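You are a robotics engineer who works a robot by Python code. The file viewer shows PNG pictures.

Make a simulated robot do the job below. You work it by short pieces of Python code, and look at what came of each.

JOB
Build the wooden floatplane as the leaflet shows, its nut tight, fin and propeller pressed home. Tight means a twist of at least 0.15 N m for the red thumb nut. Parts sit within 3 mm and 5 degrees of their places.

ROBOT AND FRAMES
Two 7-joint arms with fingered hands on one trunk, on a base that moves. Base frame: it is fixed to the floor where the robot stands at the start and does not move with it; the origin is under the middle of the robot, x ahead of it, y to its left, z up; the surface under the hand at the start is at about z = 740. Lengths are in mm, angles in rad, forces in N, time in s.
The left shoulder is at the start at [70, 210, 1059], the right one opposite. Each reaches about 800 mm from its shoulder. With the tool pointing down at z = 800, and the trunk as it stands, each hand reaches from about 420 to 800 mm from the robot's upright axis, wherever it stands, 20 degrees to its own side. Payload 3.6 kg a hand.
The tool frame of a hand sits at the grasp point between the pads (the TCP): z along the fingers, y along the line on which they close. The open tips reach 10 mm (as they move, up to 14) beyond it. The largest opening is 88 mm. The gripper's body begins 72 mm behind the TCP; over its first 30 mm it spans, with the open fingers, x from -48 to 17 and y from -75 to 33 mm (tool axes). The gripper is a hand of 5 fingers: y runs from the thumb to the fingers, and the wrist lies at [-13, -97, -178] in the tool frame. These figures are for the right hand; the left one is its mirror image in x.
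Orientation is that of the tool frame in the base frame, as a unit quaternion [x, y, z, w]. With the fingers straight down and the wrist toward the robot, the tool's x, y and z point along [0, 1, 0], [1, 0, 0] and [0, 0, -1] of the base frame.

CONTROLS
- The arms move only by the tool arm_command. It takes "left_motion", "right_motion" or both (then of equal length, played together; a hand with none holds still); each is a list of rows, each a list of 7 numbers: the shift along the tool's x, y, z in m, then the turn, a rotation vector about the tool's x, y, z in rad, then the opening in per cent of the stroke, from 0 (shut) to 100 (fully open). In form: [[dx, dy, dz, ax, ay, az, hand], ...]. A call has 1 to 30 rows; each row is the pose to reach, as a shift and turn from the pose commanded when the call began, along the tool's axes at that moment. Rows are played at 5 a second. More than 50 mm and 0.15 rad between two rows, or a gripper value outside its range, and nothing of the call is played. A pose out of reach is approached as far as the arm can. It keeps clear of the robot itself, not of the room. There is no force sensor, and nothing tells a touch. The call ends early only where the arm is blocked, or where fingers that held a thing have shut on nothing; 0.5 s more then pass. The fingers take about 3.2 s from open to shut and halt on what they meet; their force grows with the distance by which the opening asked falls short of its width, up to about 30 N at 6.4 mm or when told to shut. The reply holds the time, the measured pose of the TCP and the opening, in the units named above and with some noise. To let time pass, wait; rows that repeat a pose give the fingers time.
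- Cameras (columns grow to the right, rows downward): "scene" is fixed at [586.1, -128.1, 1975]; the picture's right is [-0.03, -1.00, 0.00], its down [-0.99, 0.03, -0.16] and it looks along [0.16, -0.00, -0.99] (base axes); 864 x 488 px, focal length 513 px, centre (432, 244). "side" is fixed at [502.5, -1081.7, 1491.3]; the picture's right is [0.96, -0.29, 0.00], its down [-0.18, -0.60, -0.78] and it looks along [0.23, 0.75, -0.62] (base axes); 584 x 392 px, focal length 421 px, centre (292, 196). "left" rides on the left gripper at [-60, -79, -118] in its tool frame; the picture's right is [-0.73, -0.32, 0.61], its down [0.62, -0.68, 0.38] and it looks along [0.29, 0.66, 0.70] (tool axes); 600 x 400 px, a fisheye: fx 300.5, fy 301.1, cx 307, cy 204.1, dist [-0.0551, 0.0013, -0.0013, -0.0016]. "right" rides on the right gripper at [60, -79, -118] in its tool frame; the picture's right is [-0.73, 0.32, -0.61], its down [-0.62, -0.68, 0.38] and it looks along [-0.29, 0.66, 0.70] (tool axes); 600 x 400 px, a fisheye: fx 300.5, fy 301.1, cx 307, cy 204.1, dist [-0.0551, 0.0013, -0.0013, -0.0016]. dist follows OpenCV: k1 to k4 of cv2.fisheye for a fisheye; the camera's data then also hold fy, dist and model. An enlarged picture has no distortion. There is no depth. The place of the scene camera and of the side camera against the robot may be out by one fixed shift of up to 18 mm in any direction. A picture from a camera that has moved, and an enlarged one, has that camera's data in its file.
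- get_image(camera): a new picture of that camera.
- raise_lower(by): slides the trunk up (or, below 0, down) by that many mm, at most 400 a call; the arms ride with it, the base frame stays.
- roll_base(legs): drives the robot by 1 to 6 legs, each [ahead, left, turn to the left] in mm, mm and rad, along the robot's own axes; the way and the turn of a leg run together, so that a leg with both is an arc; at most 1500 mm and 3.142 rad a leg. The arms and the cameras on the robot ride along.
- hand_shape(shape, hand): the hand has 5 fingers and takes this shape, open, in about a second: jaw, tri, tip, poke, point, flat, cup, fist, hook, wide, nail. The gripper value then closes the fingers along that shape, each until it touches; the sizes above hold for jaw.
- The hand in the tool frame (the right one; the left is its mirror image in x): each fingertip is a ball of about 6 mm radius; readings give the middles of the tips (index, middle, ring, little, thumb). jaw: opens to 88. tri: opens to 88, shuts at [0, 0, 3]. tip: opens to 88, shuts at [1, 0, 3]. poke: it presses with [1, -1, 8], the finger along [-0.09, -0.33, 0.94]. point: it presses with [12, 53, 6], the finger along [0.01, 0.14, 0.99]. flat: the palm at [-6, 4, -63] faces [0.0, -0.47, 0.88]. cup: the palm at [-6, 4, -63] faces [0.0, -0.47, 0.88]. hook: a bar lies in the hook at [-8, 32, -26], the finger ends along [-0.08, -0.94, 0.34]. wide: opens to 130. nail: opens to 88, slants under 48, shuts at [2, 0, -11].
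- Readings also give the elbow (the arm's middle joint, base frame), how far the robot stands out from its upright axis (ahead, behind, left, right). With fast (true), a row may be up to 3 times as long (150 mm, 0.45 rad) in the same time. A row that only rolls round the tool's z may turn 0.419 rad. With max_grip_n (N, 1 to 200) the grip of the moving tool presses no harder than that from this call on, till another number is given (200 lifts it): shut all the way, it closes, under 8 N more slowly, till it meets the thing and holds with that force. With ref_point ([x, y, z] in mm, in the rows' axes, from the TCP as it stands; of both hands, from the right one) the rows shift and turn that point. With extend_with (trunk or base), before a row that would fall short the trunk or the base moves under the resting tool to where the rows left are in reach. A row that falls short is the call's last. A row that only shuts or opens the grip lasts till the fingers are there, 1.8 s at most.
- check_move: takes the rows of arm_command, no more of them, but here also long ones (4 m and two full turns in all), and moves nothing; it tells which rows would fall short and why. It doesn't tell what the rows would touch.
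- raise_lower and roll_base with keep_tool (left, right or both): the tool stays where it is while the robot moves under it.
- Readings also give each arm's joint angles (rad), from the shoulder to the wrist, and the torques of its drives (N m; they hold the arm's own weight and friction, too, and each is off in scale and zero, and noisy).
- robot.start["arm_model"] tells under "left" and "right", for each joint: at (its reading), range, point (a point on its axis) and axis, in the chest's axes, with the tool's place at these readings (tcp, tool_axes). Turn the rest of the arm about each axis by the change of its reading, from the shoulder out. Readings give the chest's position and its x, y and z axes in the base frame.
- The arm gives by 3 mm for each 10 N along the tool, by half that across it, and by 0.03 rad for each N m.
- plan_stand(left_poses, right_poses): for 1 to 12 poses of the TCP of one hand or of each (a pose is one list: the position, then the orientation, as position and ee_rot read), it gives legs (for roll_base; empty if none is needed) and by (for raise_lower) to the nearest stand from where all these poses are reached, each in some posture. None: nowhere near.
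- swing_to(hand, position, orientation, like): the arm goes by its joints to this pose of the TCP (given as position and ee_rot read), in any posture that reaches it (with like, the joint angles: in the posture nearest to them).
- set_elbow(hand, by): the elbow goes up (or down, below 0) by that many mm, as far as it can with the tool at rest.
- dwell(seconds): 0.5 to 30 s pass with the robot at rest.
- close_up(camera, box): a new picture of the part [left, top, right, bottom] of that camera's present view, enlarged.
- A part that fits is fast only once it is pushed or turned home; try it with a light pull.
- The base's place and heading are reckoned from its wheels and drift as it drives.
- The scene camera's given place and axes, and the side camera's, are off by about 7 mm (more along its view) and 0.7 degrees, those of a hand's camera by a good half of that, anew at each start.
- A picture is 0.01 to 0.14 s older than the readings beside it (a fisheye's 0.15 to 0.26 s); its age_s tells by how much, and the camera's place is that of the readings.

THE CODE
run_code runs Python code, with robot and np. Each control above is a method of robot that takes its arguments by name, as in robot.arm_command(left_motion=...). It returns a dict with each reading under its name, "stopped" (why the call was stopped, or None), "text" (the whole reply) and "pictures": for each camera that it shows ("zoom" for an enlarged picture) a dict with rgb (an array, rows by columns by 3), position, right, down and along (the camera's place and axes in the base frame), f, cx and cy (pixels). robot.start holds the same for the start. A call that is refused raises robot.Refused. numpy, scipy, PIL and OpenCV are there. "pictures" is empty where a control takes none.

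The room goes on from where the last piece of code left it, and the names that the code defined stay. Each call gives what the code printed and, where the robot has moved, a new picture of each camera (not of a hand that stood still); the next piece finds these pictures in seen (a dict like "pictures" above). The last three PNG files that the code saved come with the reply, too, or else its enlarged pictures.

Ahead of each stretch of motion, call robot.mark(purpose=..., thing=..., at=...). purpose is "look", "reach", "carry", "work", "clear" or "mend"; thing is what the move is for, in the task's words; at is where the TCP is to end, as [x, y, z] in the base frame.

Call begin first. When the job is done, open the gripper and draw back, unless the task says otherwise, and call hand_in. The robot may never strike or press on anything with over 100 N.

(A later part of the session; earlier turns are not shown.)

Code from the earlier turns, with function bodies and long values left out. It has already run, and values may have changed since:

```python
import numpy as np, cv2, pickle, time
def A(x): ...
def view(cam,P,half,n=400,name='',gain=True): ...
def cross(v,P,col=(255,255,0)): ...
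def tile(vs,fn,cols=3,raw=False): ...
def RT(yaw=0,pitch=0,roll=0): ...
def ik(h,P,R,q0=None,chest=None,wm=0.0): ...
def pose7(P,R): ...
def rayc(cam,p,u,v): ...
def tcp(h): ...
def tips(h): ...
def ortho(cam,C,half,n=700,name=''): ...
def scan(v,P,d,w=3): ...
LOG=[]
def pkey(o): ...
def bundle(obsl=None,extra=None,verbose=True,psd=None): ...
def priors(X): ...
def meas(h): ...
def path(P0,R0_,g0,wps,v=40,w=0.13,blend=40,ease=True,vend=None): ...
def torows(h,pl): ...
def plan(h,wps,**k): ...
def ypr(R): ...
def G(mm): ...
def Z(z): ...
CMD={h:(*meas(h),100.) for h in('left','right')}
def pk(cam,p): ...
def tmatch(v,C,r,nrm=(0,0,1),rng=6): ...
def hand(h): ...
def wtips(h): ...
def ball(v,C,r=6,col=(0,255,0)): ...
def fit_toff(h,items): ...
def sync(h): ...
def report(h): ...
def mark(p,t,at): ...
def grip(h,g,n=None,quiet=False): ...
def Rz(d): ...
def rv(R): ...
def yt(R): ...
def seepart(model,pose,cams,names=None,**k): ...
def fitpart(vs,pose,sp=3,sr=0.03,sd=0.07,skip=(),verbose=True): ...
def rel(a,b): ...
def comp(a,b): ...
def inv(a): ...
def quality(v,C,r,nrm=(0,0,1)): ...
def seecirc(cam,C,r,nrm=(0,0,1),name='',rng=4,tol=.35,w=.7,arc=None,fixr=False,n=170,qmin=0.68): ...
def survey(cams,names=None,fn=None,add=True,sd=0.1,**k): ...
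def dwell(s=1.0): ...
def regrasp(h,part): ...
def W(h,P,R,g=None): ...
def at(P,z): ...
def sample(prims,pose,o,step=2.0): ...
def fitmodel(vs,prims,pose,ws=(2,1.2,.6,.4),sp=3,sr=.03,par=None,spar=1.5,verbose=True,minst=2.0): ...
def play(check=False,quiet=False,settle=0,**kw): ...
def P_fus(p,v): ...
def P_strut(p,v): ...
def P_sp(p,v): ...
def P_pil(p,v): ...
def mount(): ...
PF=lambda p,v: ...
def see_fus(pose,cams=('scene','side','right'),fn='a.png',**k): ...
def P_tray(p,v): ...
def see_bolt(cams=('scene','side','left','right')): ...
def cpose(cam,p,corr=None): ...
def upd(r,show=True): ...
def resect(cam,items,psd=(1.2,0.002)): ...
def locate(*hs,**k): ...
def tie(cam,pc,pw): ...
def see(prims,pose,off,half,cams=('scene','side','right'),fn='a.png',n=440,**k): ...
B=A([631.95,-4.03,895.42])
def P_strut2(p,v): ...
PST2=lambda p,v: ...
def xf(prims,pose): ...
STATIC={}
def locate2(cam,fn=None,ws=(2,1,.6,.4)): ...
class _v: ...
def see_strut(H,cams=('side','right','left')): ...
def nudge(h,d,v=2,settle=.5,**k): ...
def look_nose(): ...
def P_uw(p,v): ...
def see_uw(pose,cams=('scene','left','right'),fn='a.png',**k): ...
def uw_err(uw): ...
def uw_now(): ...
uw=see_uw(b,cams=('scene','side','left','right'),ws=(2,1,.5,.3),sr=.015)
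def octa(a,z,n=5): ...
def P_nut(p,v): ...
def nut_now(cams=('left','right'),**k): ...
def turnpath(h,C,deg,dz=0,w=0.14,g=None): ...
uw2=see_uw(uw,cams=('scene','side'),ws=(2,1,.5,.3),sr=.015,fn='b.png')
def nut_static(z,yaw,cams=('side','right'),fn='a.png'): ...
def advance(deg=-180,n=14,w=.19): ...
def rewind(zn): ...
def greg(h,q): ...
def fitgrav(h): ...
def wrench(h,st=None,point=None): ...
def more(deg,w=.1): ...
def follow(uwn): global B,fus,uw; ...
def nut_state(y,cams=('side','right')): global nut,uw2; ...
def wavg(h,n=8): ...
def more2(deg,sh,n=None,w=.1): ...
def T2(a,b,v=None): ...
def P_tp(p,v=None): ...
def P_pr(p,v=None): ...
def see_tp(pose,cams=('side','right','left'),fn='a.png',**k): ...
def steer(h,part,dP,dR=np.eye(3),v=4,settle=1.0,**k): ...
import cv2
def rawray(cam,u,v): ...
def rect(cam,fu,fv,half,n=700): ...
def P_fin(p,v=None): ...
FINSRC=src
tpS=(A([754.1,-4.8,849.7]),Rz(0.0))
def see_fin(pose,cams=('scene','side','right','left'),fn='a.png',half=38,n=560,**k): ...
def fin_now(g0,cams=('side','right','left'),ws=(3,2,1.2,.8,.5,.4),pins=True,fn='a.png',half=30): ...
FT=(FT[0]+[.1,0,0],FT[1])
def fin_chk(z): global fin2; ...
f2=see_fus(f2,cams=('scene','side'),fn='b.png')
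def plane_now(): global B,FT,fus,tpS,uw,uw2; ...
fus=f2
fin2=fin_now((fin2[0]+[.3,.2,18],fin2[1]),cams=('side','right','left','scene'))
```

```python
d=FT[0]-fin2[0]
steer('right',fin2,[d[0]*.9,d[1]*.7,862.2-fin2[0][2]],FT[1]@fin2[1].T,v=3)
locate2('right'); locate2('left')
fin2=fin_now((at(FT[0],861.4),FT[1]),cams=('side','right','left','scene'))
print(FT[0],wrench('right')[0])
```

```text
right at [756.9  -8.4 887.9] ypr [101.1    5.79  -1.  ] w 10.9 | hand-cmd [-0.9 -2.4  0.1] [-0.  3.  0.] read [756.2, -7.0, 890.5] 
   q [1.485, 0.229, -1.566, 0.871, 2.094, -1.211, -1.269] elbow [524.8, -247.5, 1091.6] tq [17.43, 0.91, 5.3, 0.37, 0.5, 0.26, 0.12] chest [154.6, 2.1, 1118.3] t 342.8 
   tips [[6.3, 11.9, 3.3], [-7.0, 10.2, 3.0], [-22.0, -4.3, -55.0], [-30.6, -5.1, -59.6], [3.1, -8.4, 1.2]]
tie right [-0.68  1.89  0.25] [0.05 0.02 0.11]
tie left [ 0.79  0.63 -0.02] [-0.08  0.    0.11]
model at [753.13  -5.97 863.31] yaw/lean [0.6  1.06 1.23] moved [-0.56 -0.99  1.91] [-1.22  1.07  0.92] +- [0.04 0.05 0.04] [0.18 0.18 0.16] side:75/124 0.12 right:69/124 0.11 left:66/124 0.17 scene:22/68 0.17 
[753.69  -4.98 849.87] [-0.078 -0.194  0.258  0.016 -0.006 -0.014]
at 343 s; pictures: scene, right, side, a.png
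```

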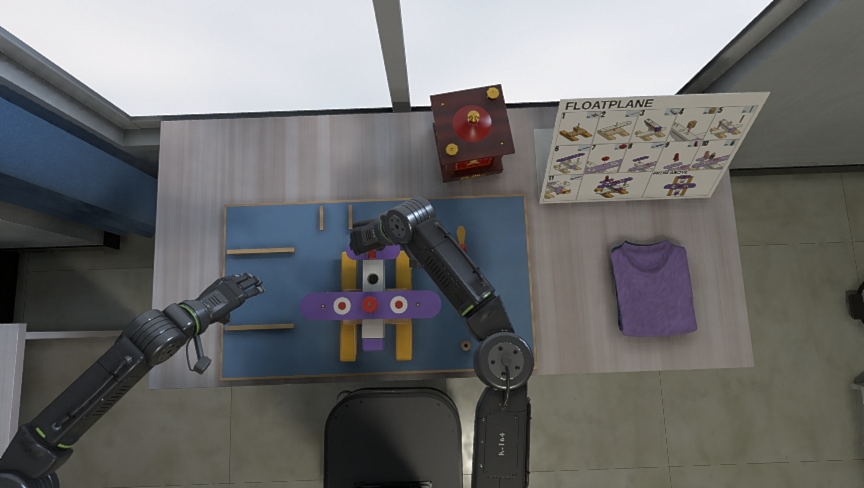

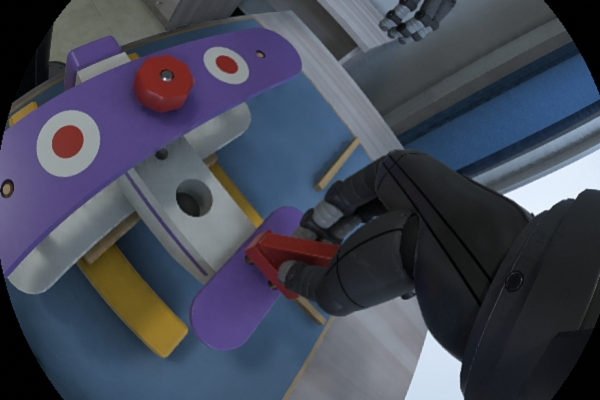

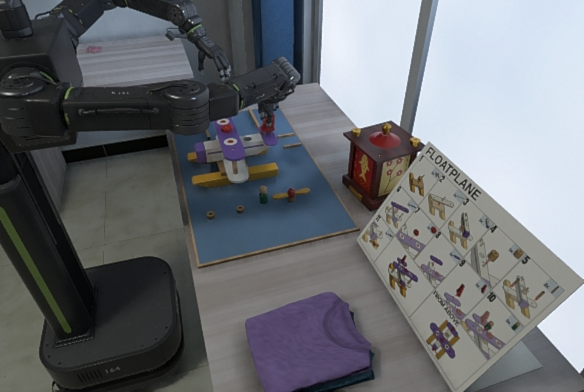

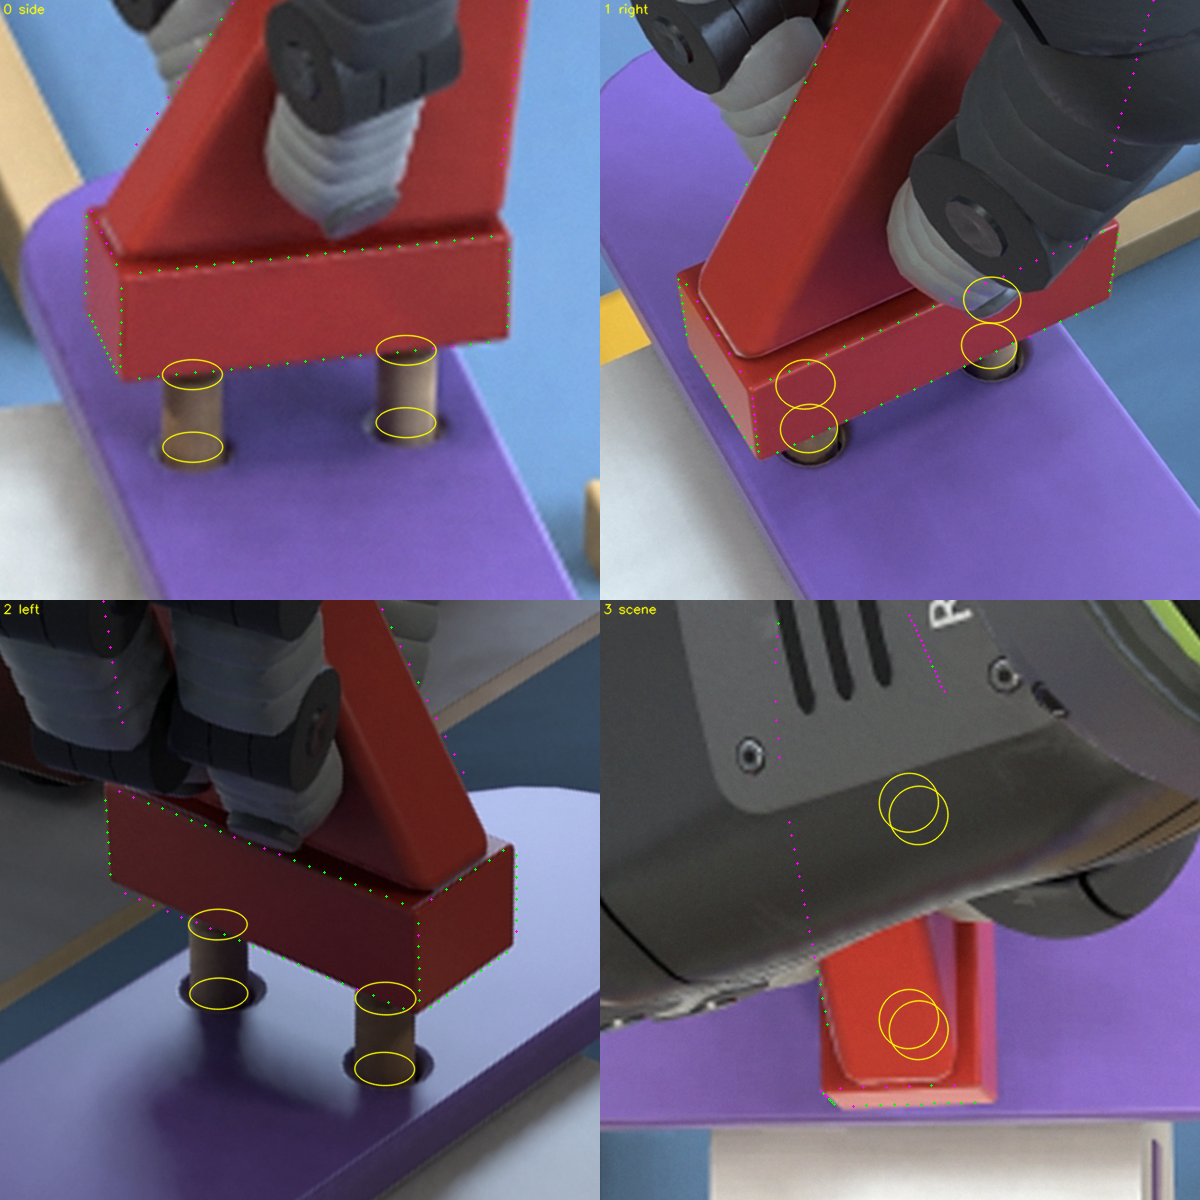

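```python
exec(FINSRC.replace("prof=[(-19+r,Hb+r),","prof=[(-18.8+r,11.2+r),").replace("(19-r,Hb+r)]","(19-r,11.2+r)]"))
fin2=fin_now(fin2,cams=('side','right','left','scene'),ws=(1.5,1,.6,.4))
d=FT[0]-fin2[0]
from scipy.spatial.transform import Rotation as Rot_
dR=Rot_.from_rotvec(Rot_.from_matrix(FT[1]@fin2[1].T).as_rotvec()*.8).as_matrix()
P0,R0,g=CMD['right']; off=hand('right')[0]-fin2[0]; P1=P0+[d[0]*.9,d[1]*.5,0]+(dR@off-off); R1=dR@R0
play(right=[(P1-Z(z),R1,g) for z in(1,2.2,3.4,4.6,5.8,7)],settle=.8)
locate2('right'); locate2('left')
fin2=fin_now((at(FT[0],856.2),FT[1]),cams=('side','right','left','scene'))
print(FT[0],wrench('right',LOG[-2]['st'])[0],wrench('right')[0])
```

```text
model at [753.16  -5.99 863.3 ] yaw/lean [0.37 0.68 1.35] moved [ 0.03 -0.02 -0.  ] [-0.13 -0.38 -0.23] +- [0.04 0.05 0.04] [0.18 0.15 0.13] side:84/124 0.11 right:74/124 0.12 left:73/124 0.19 scene:37/124 0.15 
right at [757.1  -5.9 881.6] ypr [100.48   6.03   0.11] w 10.8 | hand-cmd [-1.   0.1  0.7] [-1.  2. -1.] read [757.7, -7.0, 884.2] 
   q [1.466, 0.246, -1.559, 0.897, 2.087, -1.176, -1.269] elbow [523.4, -258.5, 1087.3] tq [17.47, 0.67, 5.43, 0.43, 0.52, 0.27, 0.11] chest [154.6, 2.1, 1118.3] t 345.2 
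   tips [[6.3, 11.9, 3.3], [-7.0, 10.2, 3.0], [-22.0, -4.3, -55.0], [-30.6, -5.1, -59.6], [3.1, -8.4, 1.2]]
tie right [-0.85 -0.44 -0.46] [ 0.07 -0.    0.09]
tie left [ 0.77  0.64 -0.06] [-0.08  0.01  0.11]
model at [753.24  -5.45 856.24] yaw/lean [0.89 0.65 0.8 ] moved [-0.45 -0.47  0.04] [-0.8   0.66  1.2 ] +- [0.04 0.05 0.03] [0.18 0.14 0.14] side:84/124 0.11 right:75/124 0.12 left:80/124 0.15 scene:27/68 0.16 
[753.69  -4.98 849.87] [-0.167  0.072 -0.149  0.007 -0.084 -0.09 ] [ 0.029 -0.024  0.369 -0.004  0.014  0.015]
at 345 s; pictures: scene, right, side, a.png
```

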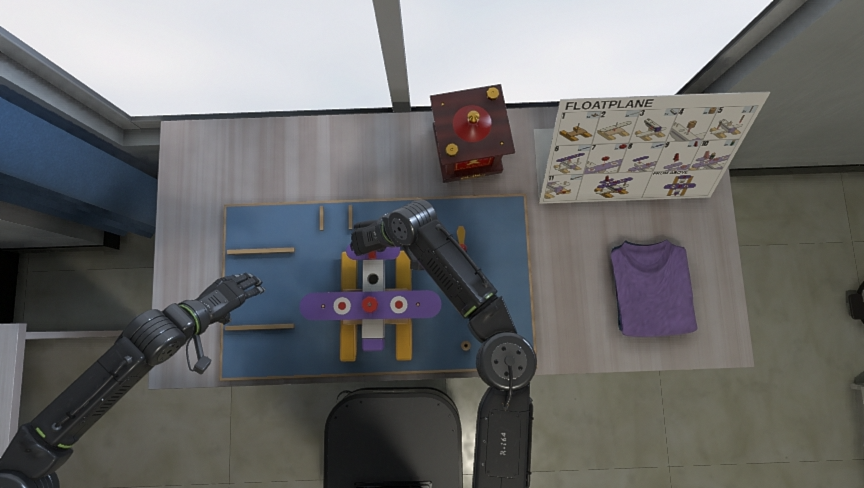

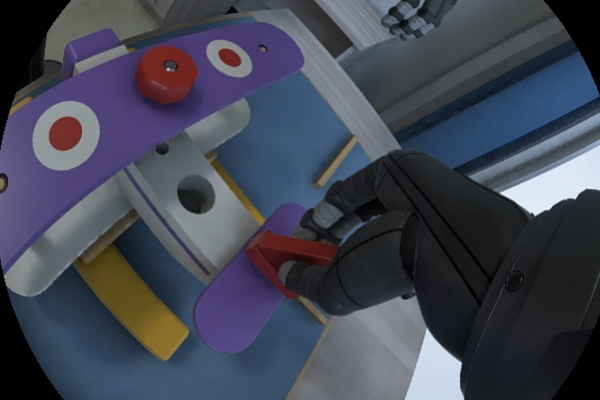

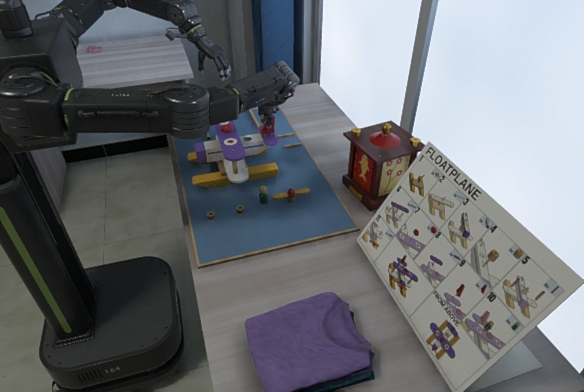

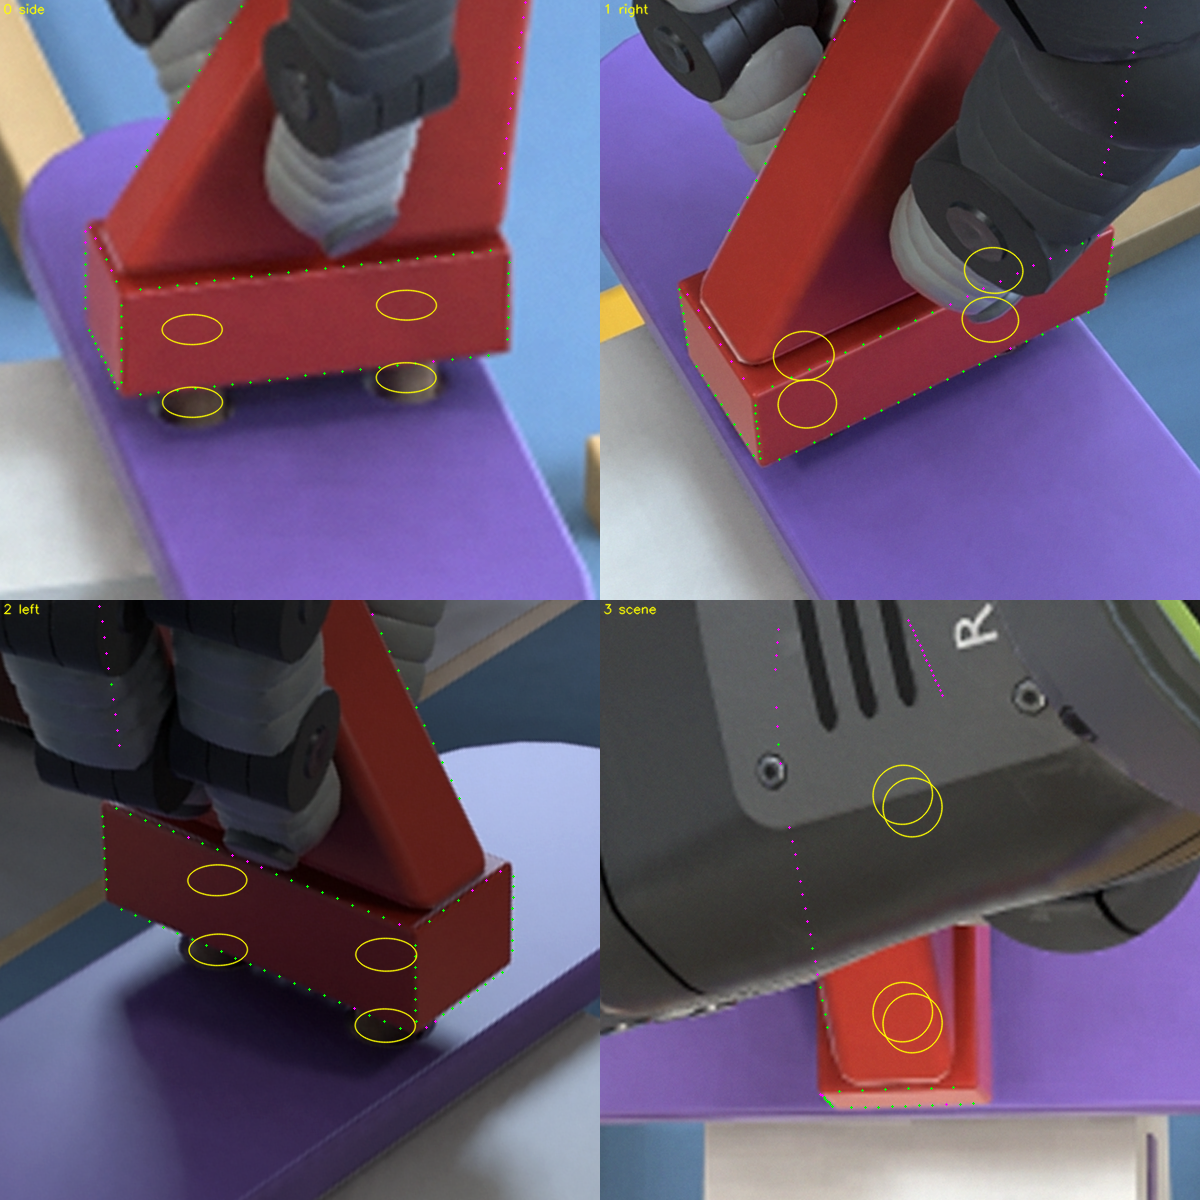

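```python
d=FT[0]-fin2[0]
dR=Rot_.from_rotvec(Rot_.from_matrix(FT[1]@fin2[1].T).as_rotvec()*.8).as_matrix()
P0,R0,g=CMD['right']; off=hand('right')[0]-fin2[0]; P1=P0+[d[0]*.8,d[1]*.6,0]+(dR@off-off); R1=dR@R0
play(right=[(P1-Z(z),R1,g) for z in(1,2.2,3.4,4.4)],settle=.6)
fin_chk(851.8); print(FT[0])
```

```text
right at [755.5  -4.6 876.6] ypr [99.56  7.21 -1.41] w 11.7 | hand-cmd [-2.7  1.4  0.1] [ 5.  4. -0.] read [756.7, -5.8, 880.0] 
   q [1.454, 0.262, -1.553, 0.923, 2.08, -1.145, -1.258] elbow [519.8, -262.6, 1083.8] tq [17.28, 0.86, 5.52, 0.59, 0.51, 0.31, 0.14] chest [154.6, 2.1, 1118.3] t 347.0 
   tips [[5.7, 13.1, 3.0], [-7.0, 10.2, 3.0], [-22.0, -4.3, -55.0], [-30.6, -5.1, -59.6], [3.2, -7.6, 1.2]]
tie right [ 0.69 -1.01  0.12] [ 0.04 -0.01 -0.07]
tie left [ 0.81  0.64 -0.04] [-0.08 -0.    0.1 ]
model at [753.43  -4.86 852.09] yaw/lean [-2.1   0.36  1.33] moved [-0.26  0.12  0.29] [-1.34  0.34 -1.79] +- [0.04 0.06 0.03] [0.19 0.15 0.15] side:86/124 0.11 right:69/124 0.13 left:83/124 0.16 scene:28/68 0.13 
F [ 0.138  0.658 -0.416 -0.014  0.006 -0.031] [-0.166 -0.013  0.252  0.001 -0.024 -0.043] cmd z 876.5 hand z 876.8
[753.69  -4.98 849.87]
at 347 s; pictures: scene, right, side, a.png
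```

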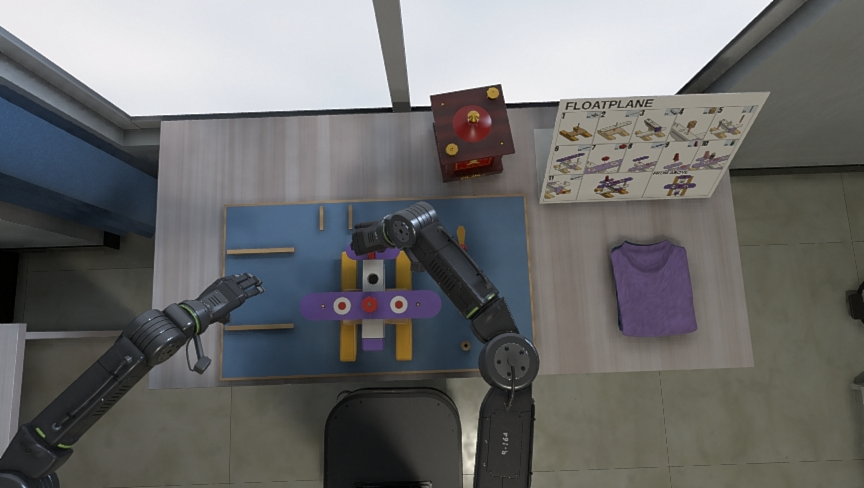

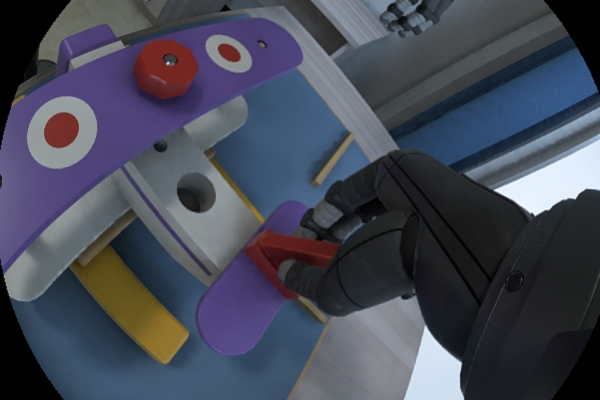

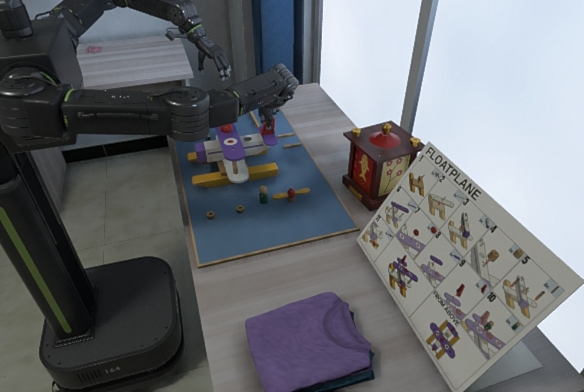

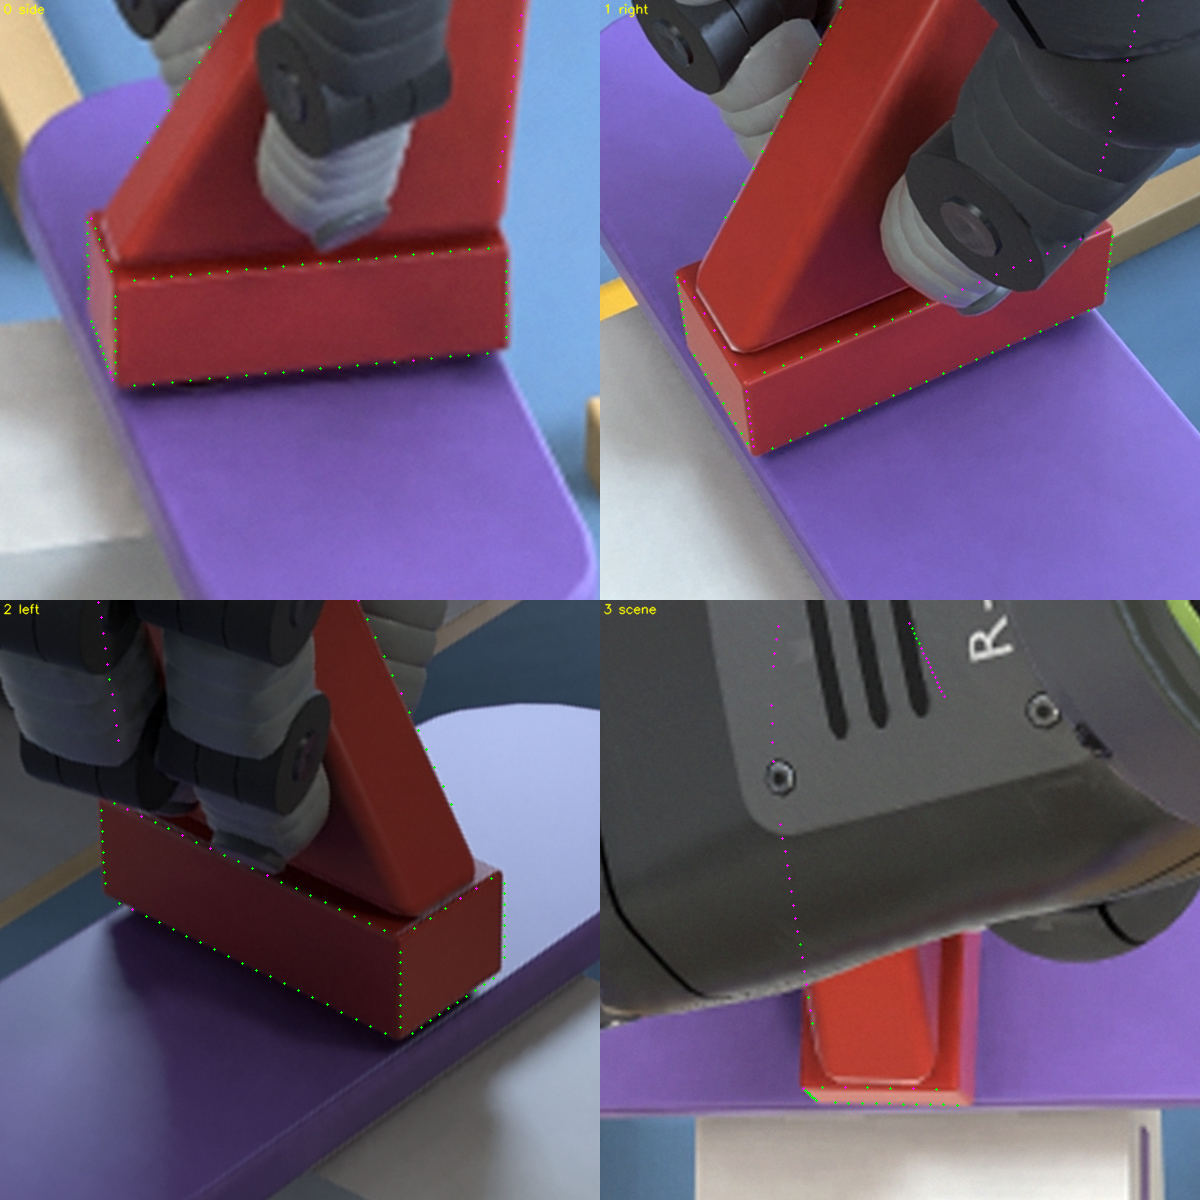

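```python
mark('work','fin',W('right',FT[0],FT[1])[0])
SN=[]
def snap(tag):
    v=[view(c,A([753.6,-5,853]),27,600,gain=False) for c in('side','scene')]; SN.append((tag,v))
P0,R0,g=CMD['right']; dR=Rz(.7); off=hand('right')[0]-fin2[0]; P1=P0+(dR@off-off); R1=dR@R0
play(right=[(P1+[.07*max(0,z-2),-.05*max(0,z-2),-z],R1,g) for z in(1,2.2,3.4,4.6,5.6)],settle=.5)
fin_chk(850); snap('6N')
f2=see_fus(fus,cams=('scene','side'),fn='b.png')
```

```text
right at [757.7  -5.9 873.3] ypr [100.06   7.98  -1.53] w 11.8 | hand-cmd [-0.8  0.3  2.4] [ 7.  4. -4.] read [757.8, -5.6, 877.2] 
   q [1.445, 0.251, -1.548, 0.901, 2.082, -1.154, -1.278] elbow [521.9, -257.6, 1083.2] tq [14.02, 0.32, 3.37, 0.52, 0.06, 0.12, 0.07] chest [153.7, 0.5, 1118.6] t 348.9 
   tips [[5.9, 11.7, 2.3], [-7.0, 10.0, 1.4], [-22.0, -4.3, -55.0], [-30.6, -5.1, -59.6], [4.5, -7.8, 0.9]]
tie right [-1.36  0.2   0.4 ] [ 0.05  0.09 -0.19]
tie left [ 0.89 -1.97  0.04] [-0.01  0.12 -0.06]
model at [753.52  -4.48 850.27] yaw/lean [-1.53  1.01 -0.01] moved [-0.17  0.5   0.27] [-0.    1.01 -1.22] +- [0.04 0.06 0.04] [0.19 0.14 0.16] side:83/124 0.14 right:30/124 0.15 left:81/124 0.11 scene:26/68 0.14 
F [ 0.8    1.071 -6.197  0.013  0.093  0.124] [ 0.08   0.827 -6.125 -0.013  0.014  0.028] cmd z 870.9 hand z 873.7
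model at [633.62  -4.33 843.88] yaw/lean [ 0.    0.07 -0.18] moved [ 0.02 -0.    0.01] [0.18 0.07 0.31] +- [0.03 0.04 0.05] [0.1  0.04 0.04] scene:37/320 0.14 side:39/340 0.06 scene:60/320 0.04 side:60/340 0.10
at 349 s; pictures: scene, side, a.png, b.png
```

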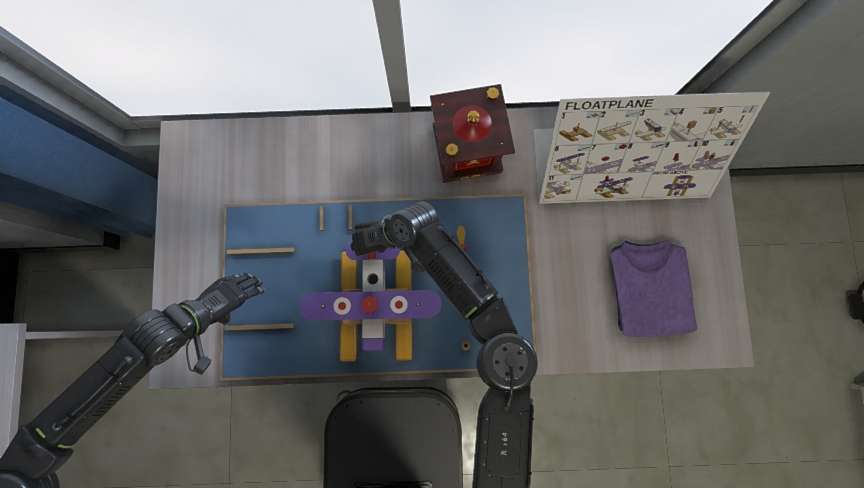

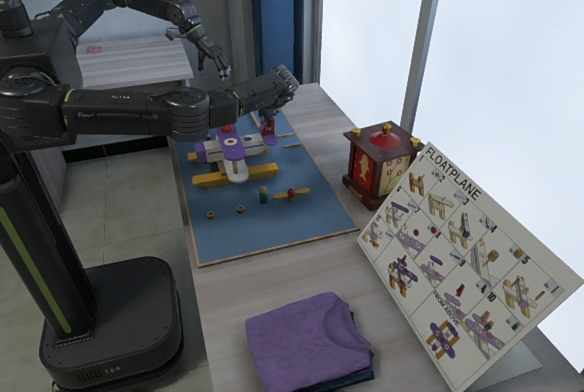

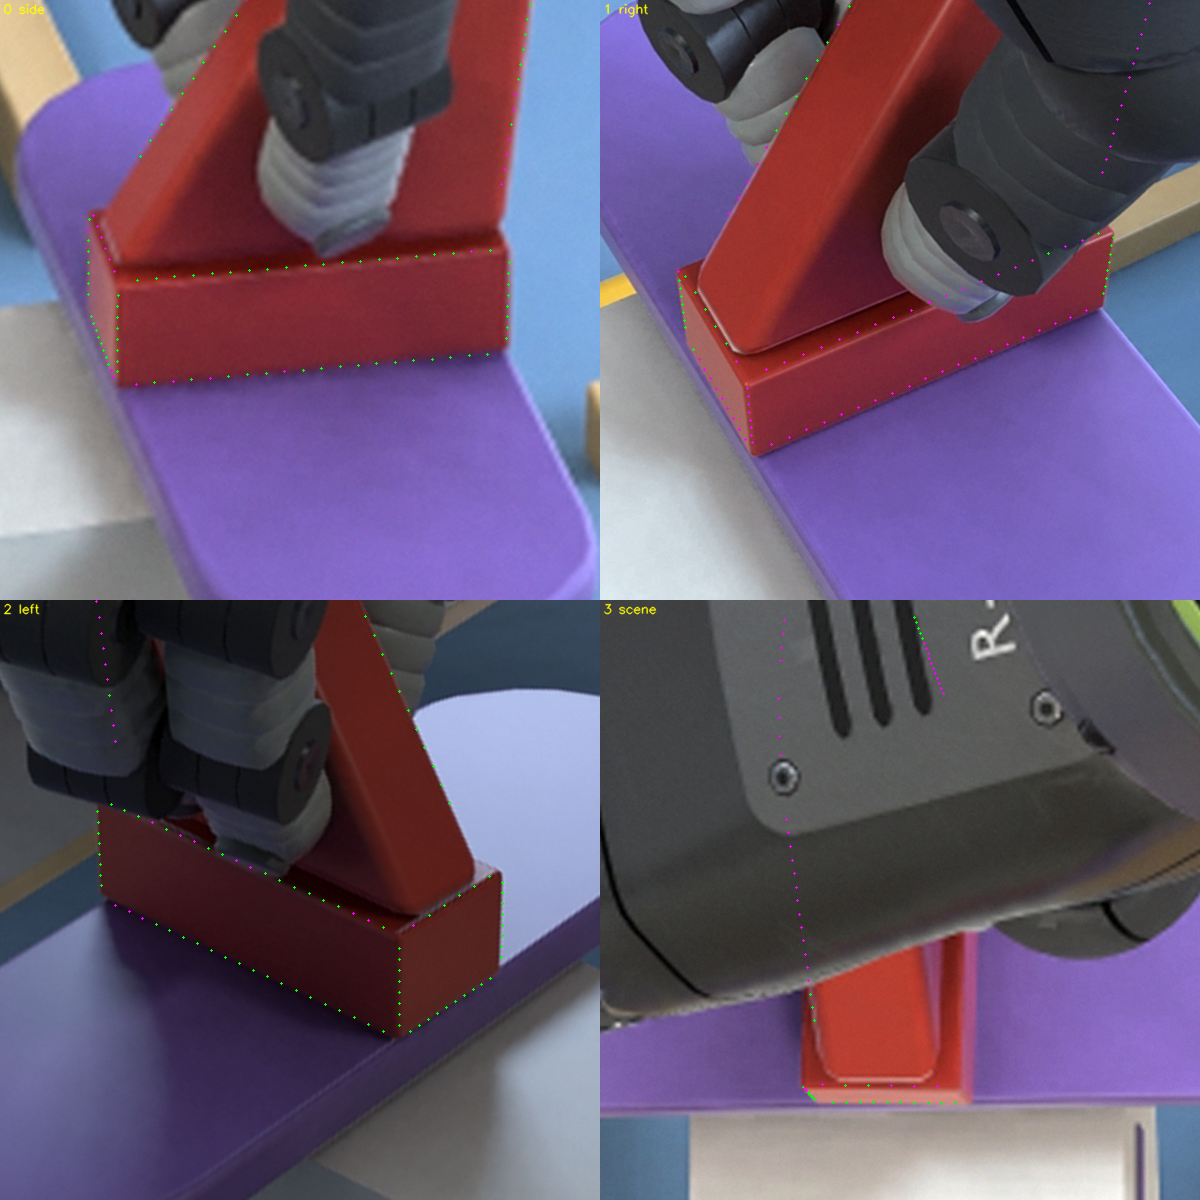

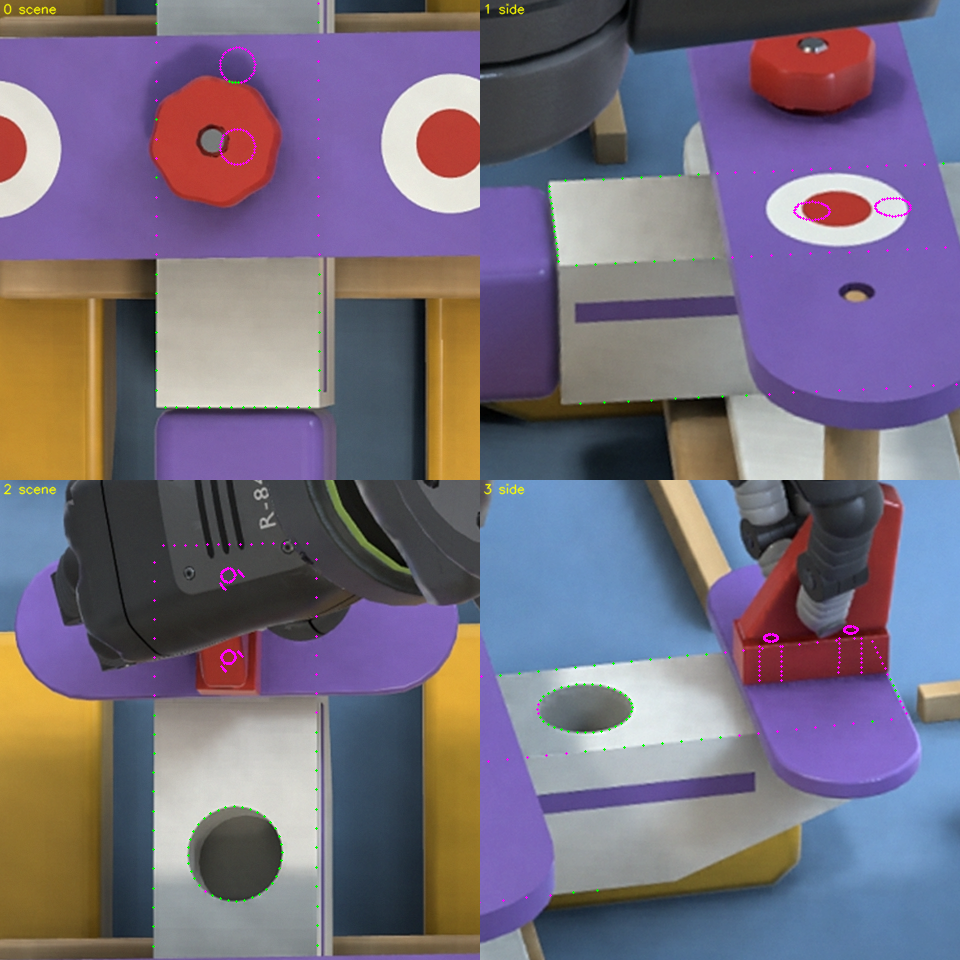

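```python
nudge('right',[.5,-.7,-8],v=1.6,settle=.5)
snap('22N')
print(wrench('right',LOG[-2]['st'])[0],wrench('right')[0])
def shift(i,j,k,box):
    a_=cv2.cvtColor(np.asarray(SN[i][1][k].img).astype(np.uint8),cv2.COLOR_RGB2LAB).astype(np.float32); b_=cv2.cvtColor(np.asarray(SN[j][1][k].img).astype(np.uint8),cv2.COLOR_RGB2LAB).astype(np.float32)
    fa=cv2.GaussianBlur(a_[...,0]+a_[...,2]*-1,(0,0),2); fb=cv2.GaussianBlur(b_[...,0]+b_[...,2]*-1,(0,0),2)
    x0,y0,x1,y1=box; M=np.float32([[1,0,x0],[0,1,y0]])
    cc,M=cv2.findTransformECC(fa[y0:y1,x0:x1].copy(),fb,M,cv2.MOTION_TRANSLATION,(3,100,1e-6))
    return np.round((M[:,2]-[x0,y0])*54/600,2),round(cc,3)
tile(SN[0][1]+SN[1][1],'a.png',2)
```

```text
right at [757.   -5.6 871.8] ypr [99.79  8.04 -1.81] w 13.0 | hand-cmd [-1.9  1.3  8.9] [10.  1. -8.] read [757.2, -4.8, 876.1] 
   q [1.436, 0.248, -1.541, 0.888, 2.08, -1.152, -1.288] elbow [519.9, -255.5, 1080.4] tq [5.79, 1.56, -2.16, 0.11, -1.46, -0.7, -0.02] chest [150.0, 2.1, 1118.8] t 350.9 
   tips [[7.2, 12.5, 2.6], [-7.0, 10.0, 1.4], [-22.0, -4.3, -55.0], [-30.6, -5.1, -59.6], [3.3, -7.3, 0.9]]
[ -0.281  -0.064 -21.615  -0.019   0.082   0.119] [ -1.075  -0.64  -21.276  -0.043  -0.055   0.03 ]
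at 351 s; pictures: scene, side, a.png
```

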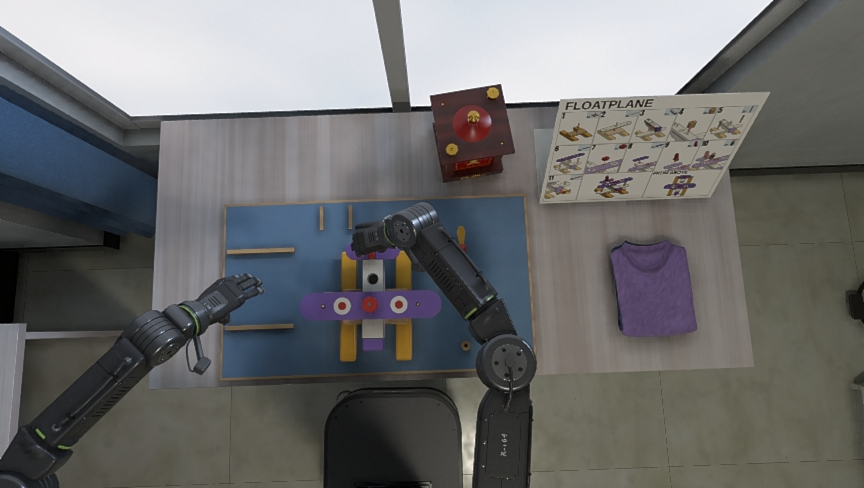

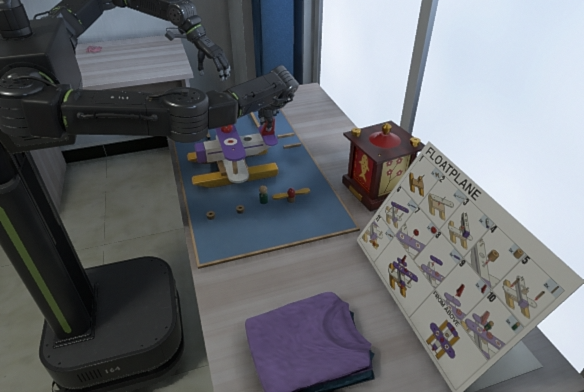

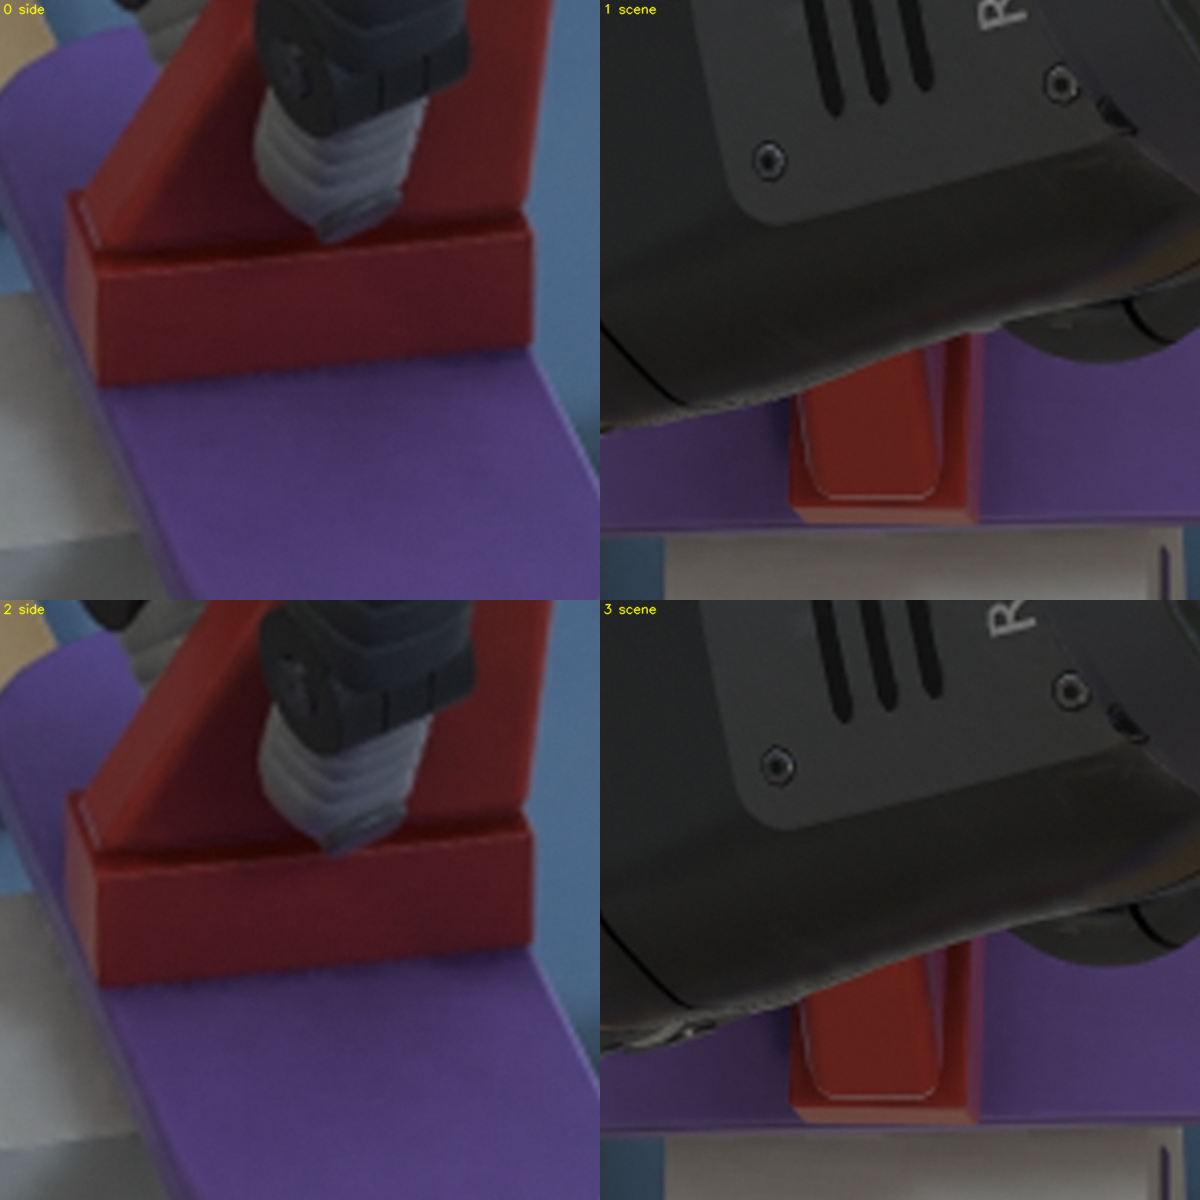

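```python
nudge('right',[-.5,.5,8.3],v=2,settle=0,quiet=True)
print(wrench('right')[0])
grip('right',0,1.5)
dwell(.5)
print(wrench('right')[0]); snap('eased'); report('right')
tile(SN[1][1]+SN[2][1],'a.png',2)
```

```text
[-0.615 -2.607 -4.963 -0.094 -0.07   0.026]
right at [758.2  -6.8 872.6] ypr [100.37   8.22  -1.36] w 11.8 | hand-cmd [-0.3 -0.4  1.4] [3. 2. 2.] read [756.6, -6.2, 876.6] 
   q [1.442, 0.25, -1.539, 0.897, 2.073, -1.161, -1.283] elbow [522.4, -261.0, 1079.6] tq [14.12, 1.57, 3.27, -0.48, -0.31, -0.08, -0.01] chest [153.3, 2.0, 1118.4] t 353.0 
   tips [[6.9, 12.5, 3.1], [-7.1, 10.8, 1.6], [-22.0, -4.3, -55.0], [-30.6, -5.1, -59.6], [3.6, -8.3, 2.2]]
[-0.056 -2.438 -2.722  0.078 -0.06  -0.   ]
right at [758.2  -7.3 872. ] ypr [100.37   8.22  -1.22] w 13.3 | hand-cmd [-0.3 -0.9  0.8] [1. 3. 2.] read [759.3, -6.7, 874.7] 
   q [1.44, 0.251, -1.541, 0.899, 2.072, -1.159, -1.283] elbow [520.1, -258.3, 1079.5] tq [15.79, 2.59, 4.05, 0.14, -0.06, 0.04, 0.05] chest [153.5, 2.3, 1119.1] t 353.5 
   tips [[7.4, 14.4, 2.7], [-7.5, 12.9, 2.6], [-20.7, -4.5, -52.0], [-30.1, -5.9, -55.8], [0.9, -10.3, 2.1]]
at 353 s; pictures: scene, side, a.png
```

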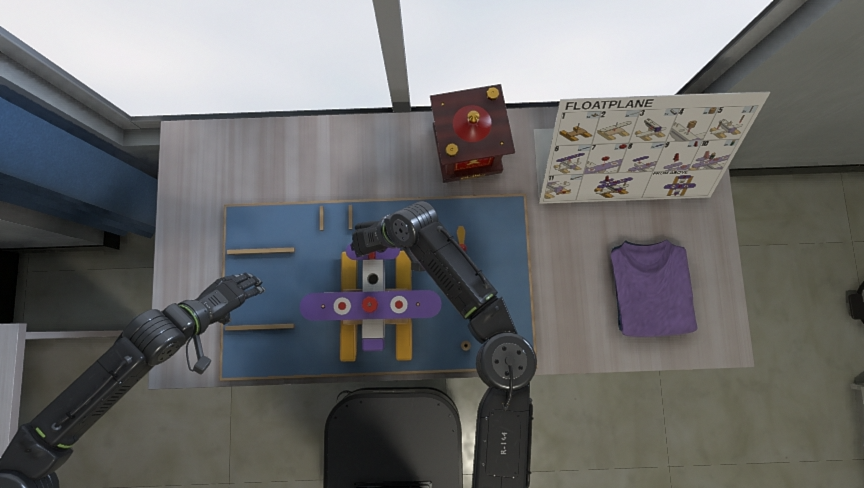

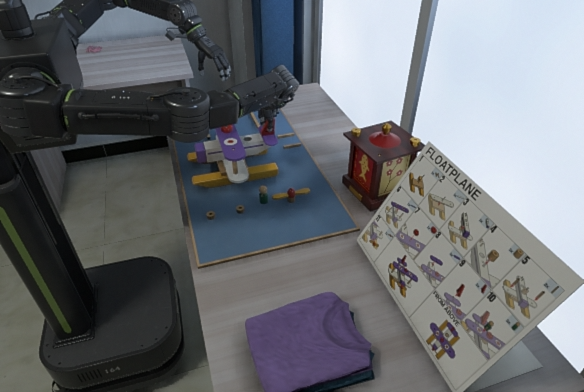

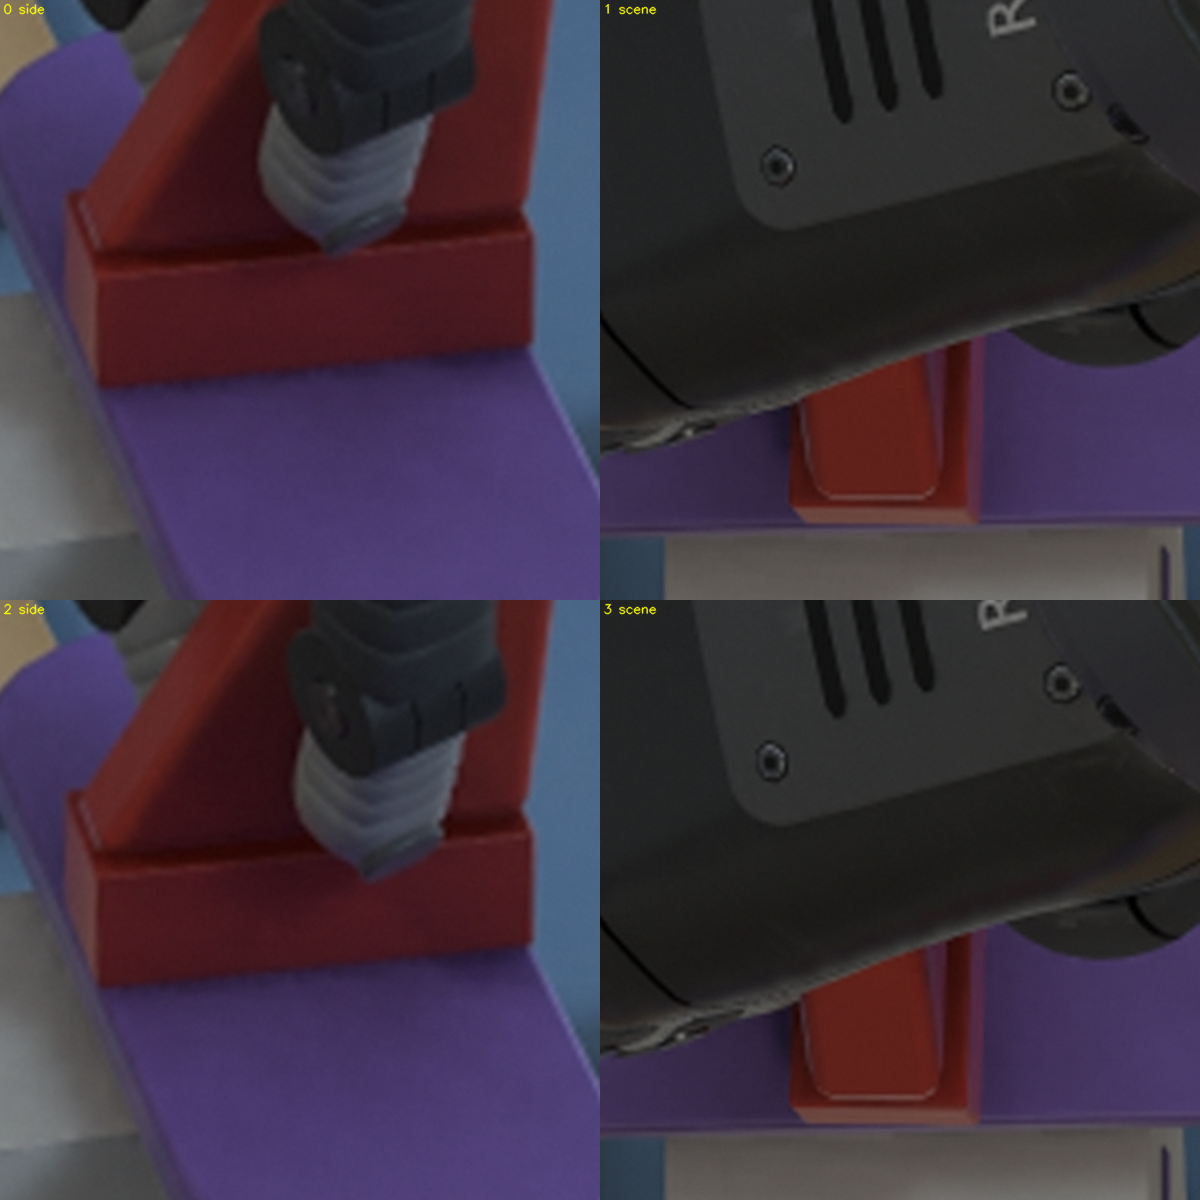

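```python
P0,R0,g=CMD['right']
play(right=[(P0+[0,min(1,z)*.9,z],R0,g) for z in(.7,1.5,2.3,3.1,3.9,4.7)],settle=0)
print(wrench('right')[0]); snap('pull')
tile(SN[2][1]+SN[3][1],'a.png',2)
```

```text
right at [758.4  -5.6 876.4] ypr [100.37   8.38  -1.27] w 13.7 | hand-cmd [-0.  -0.1  0.5] [1. 2. 2.] read [756.2, -6.3, 880.1] 
   q [1.463, 0.253, -1.576, 0.908, 2.105, -1.147, -1.281] elbow [523.0, -258.0, 1085.6] tq [17.93, 1.66, 5.87, 0.38, 0.42, 0.1, 0.15] chest [153.9, 2.0, 1119.2] t 355.0 
   tips [[7.8, 14.3, 2.1], [-7.5, 12.9, 2.6], [-21.0, -5.2, -49.7], [-31.5, -6.9, -54.8], [0.5, -11.8, 1.0]]
[-0.851 -1.665  2.109 -0.054 -0.064 -0.049]
at 355 s; pictures: scene, right, side, a.png
```

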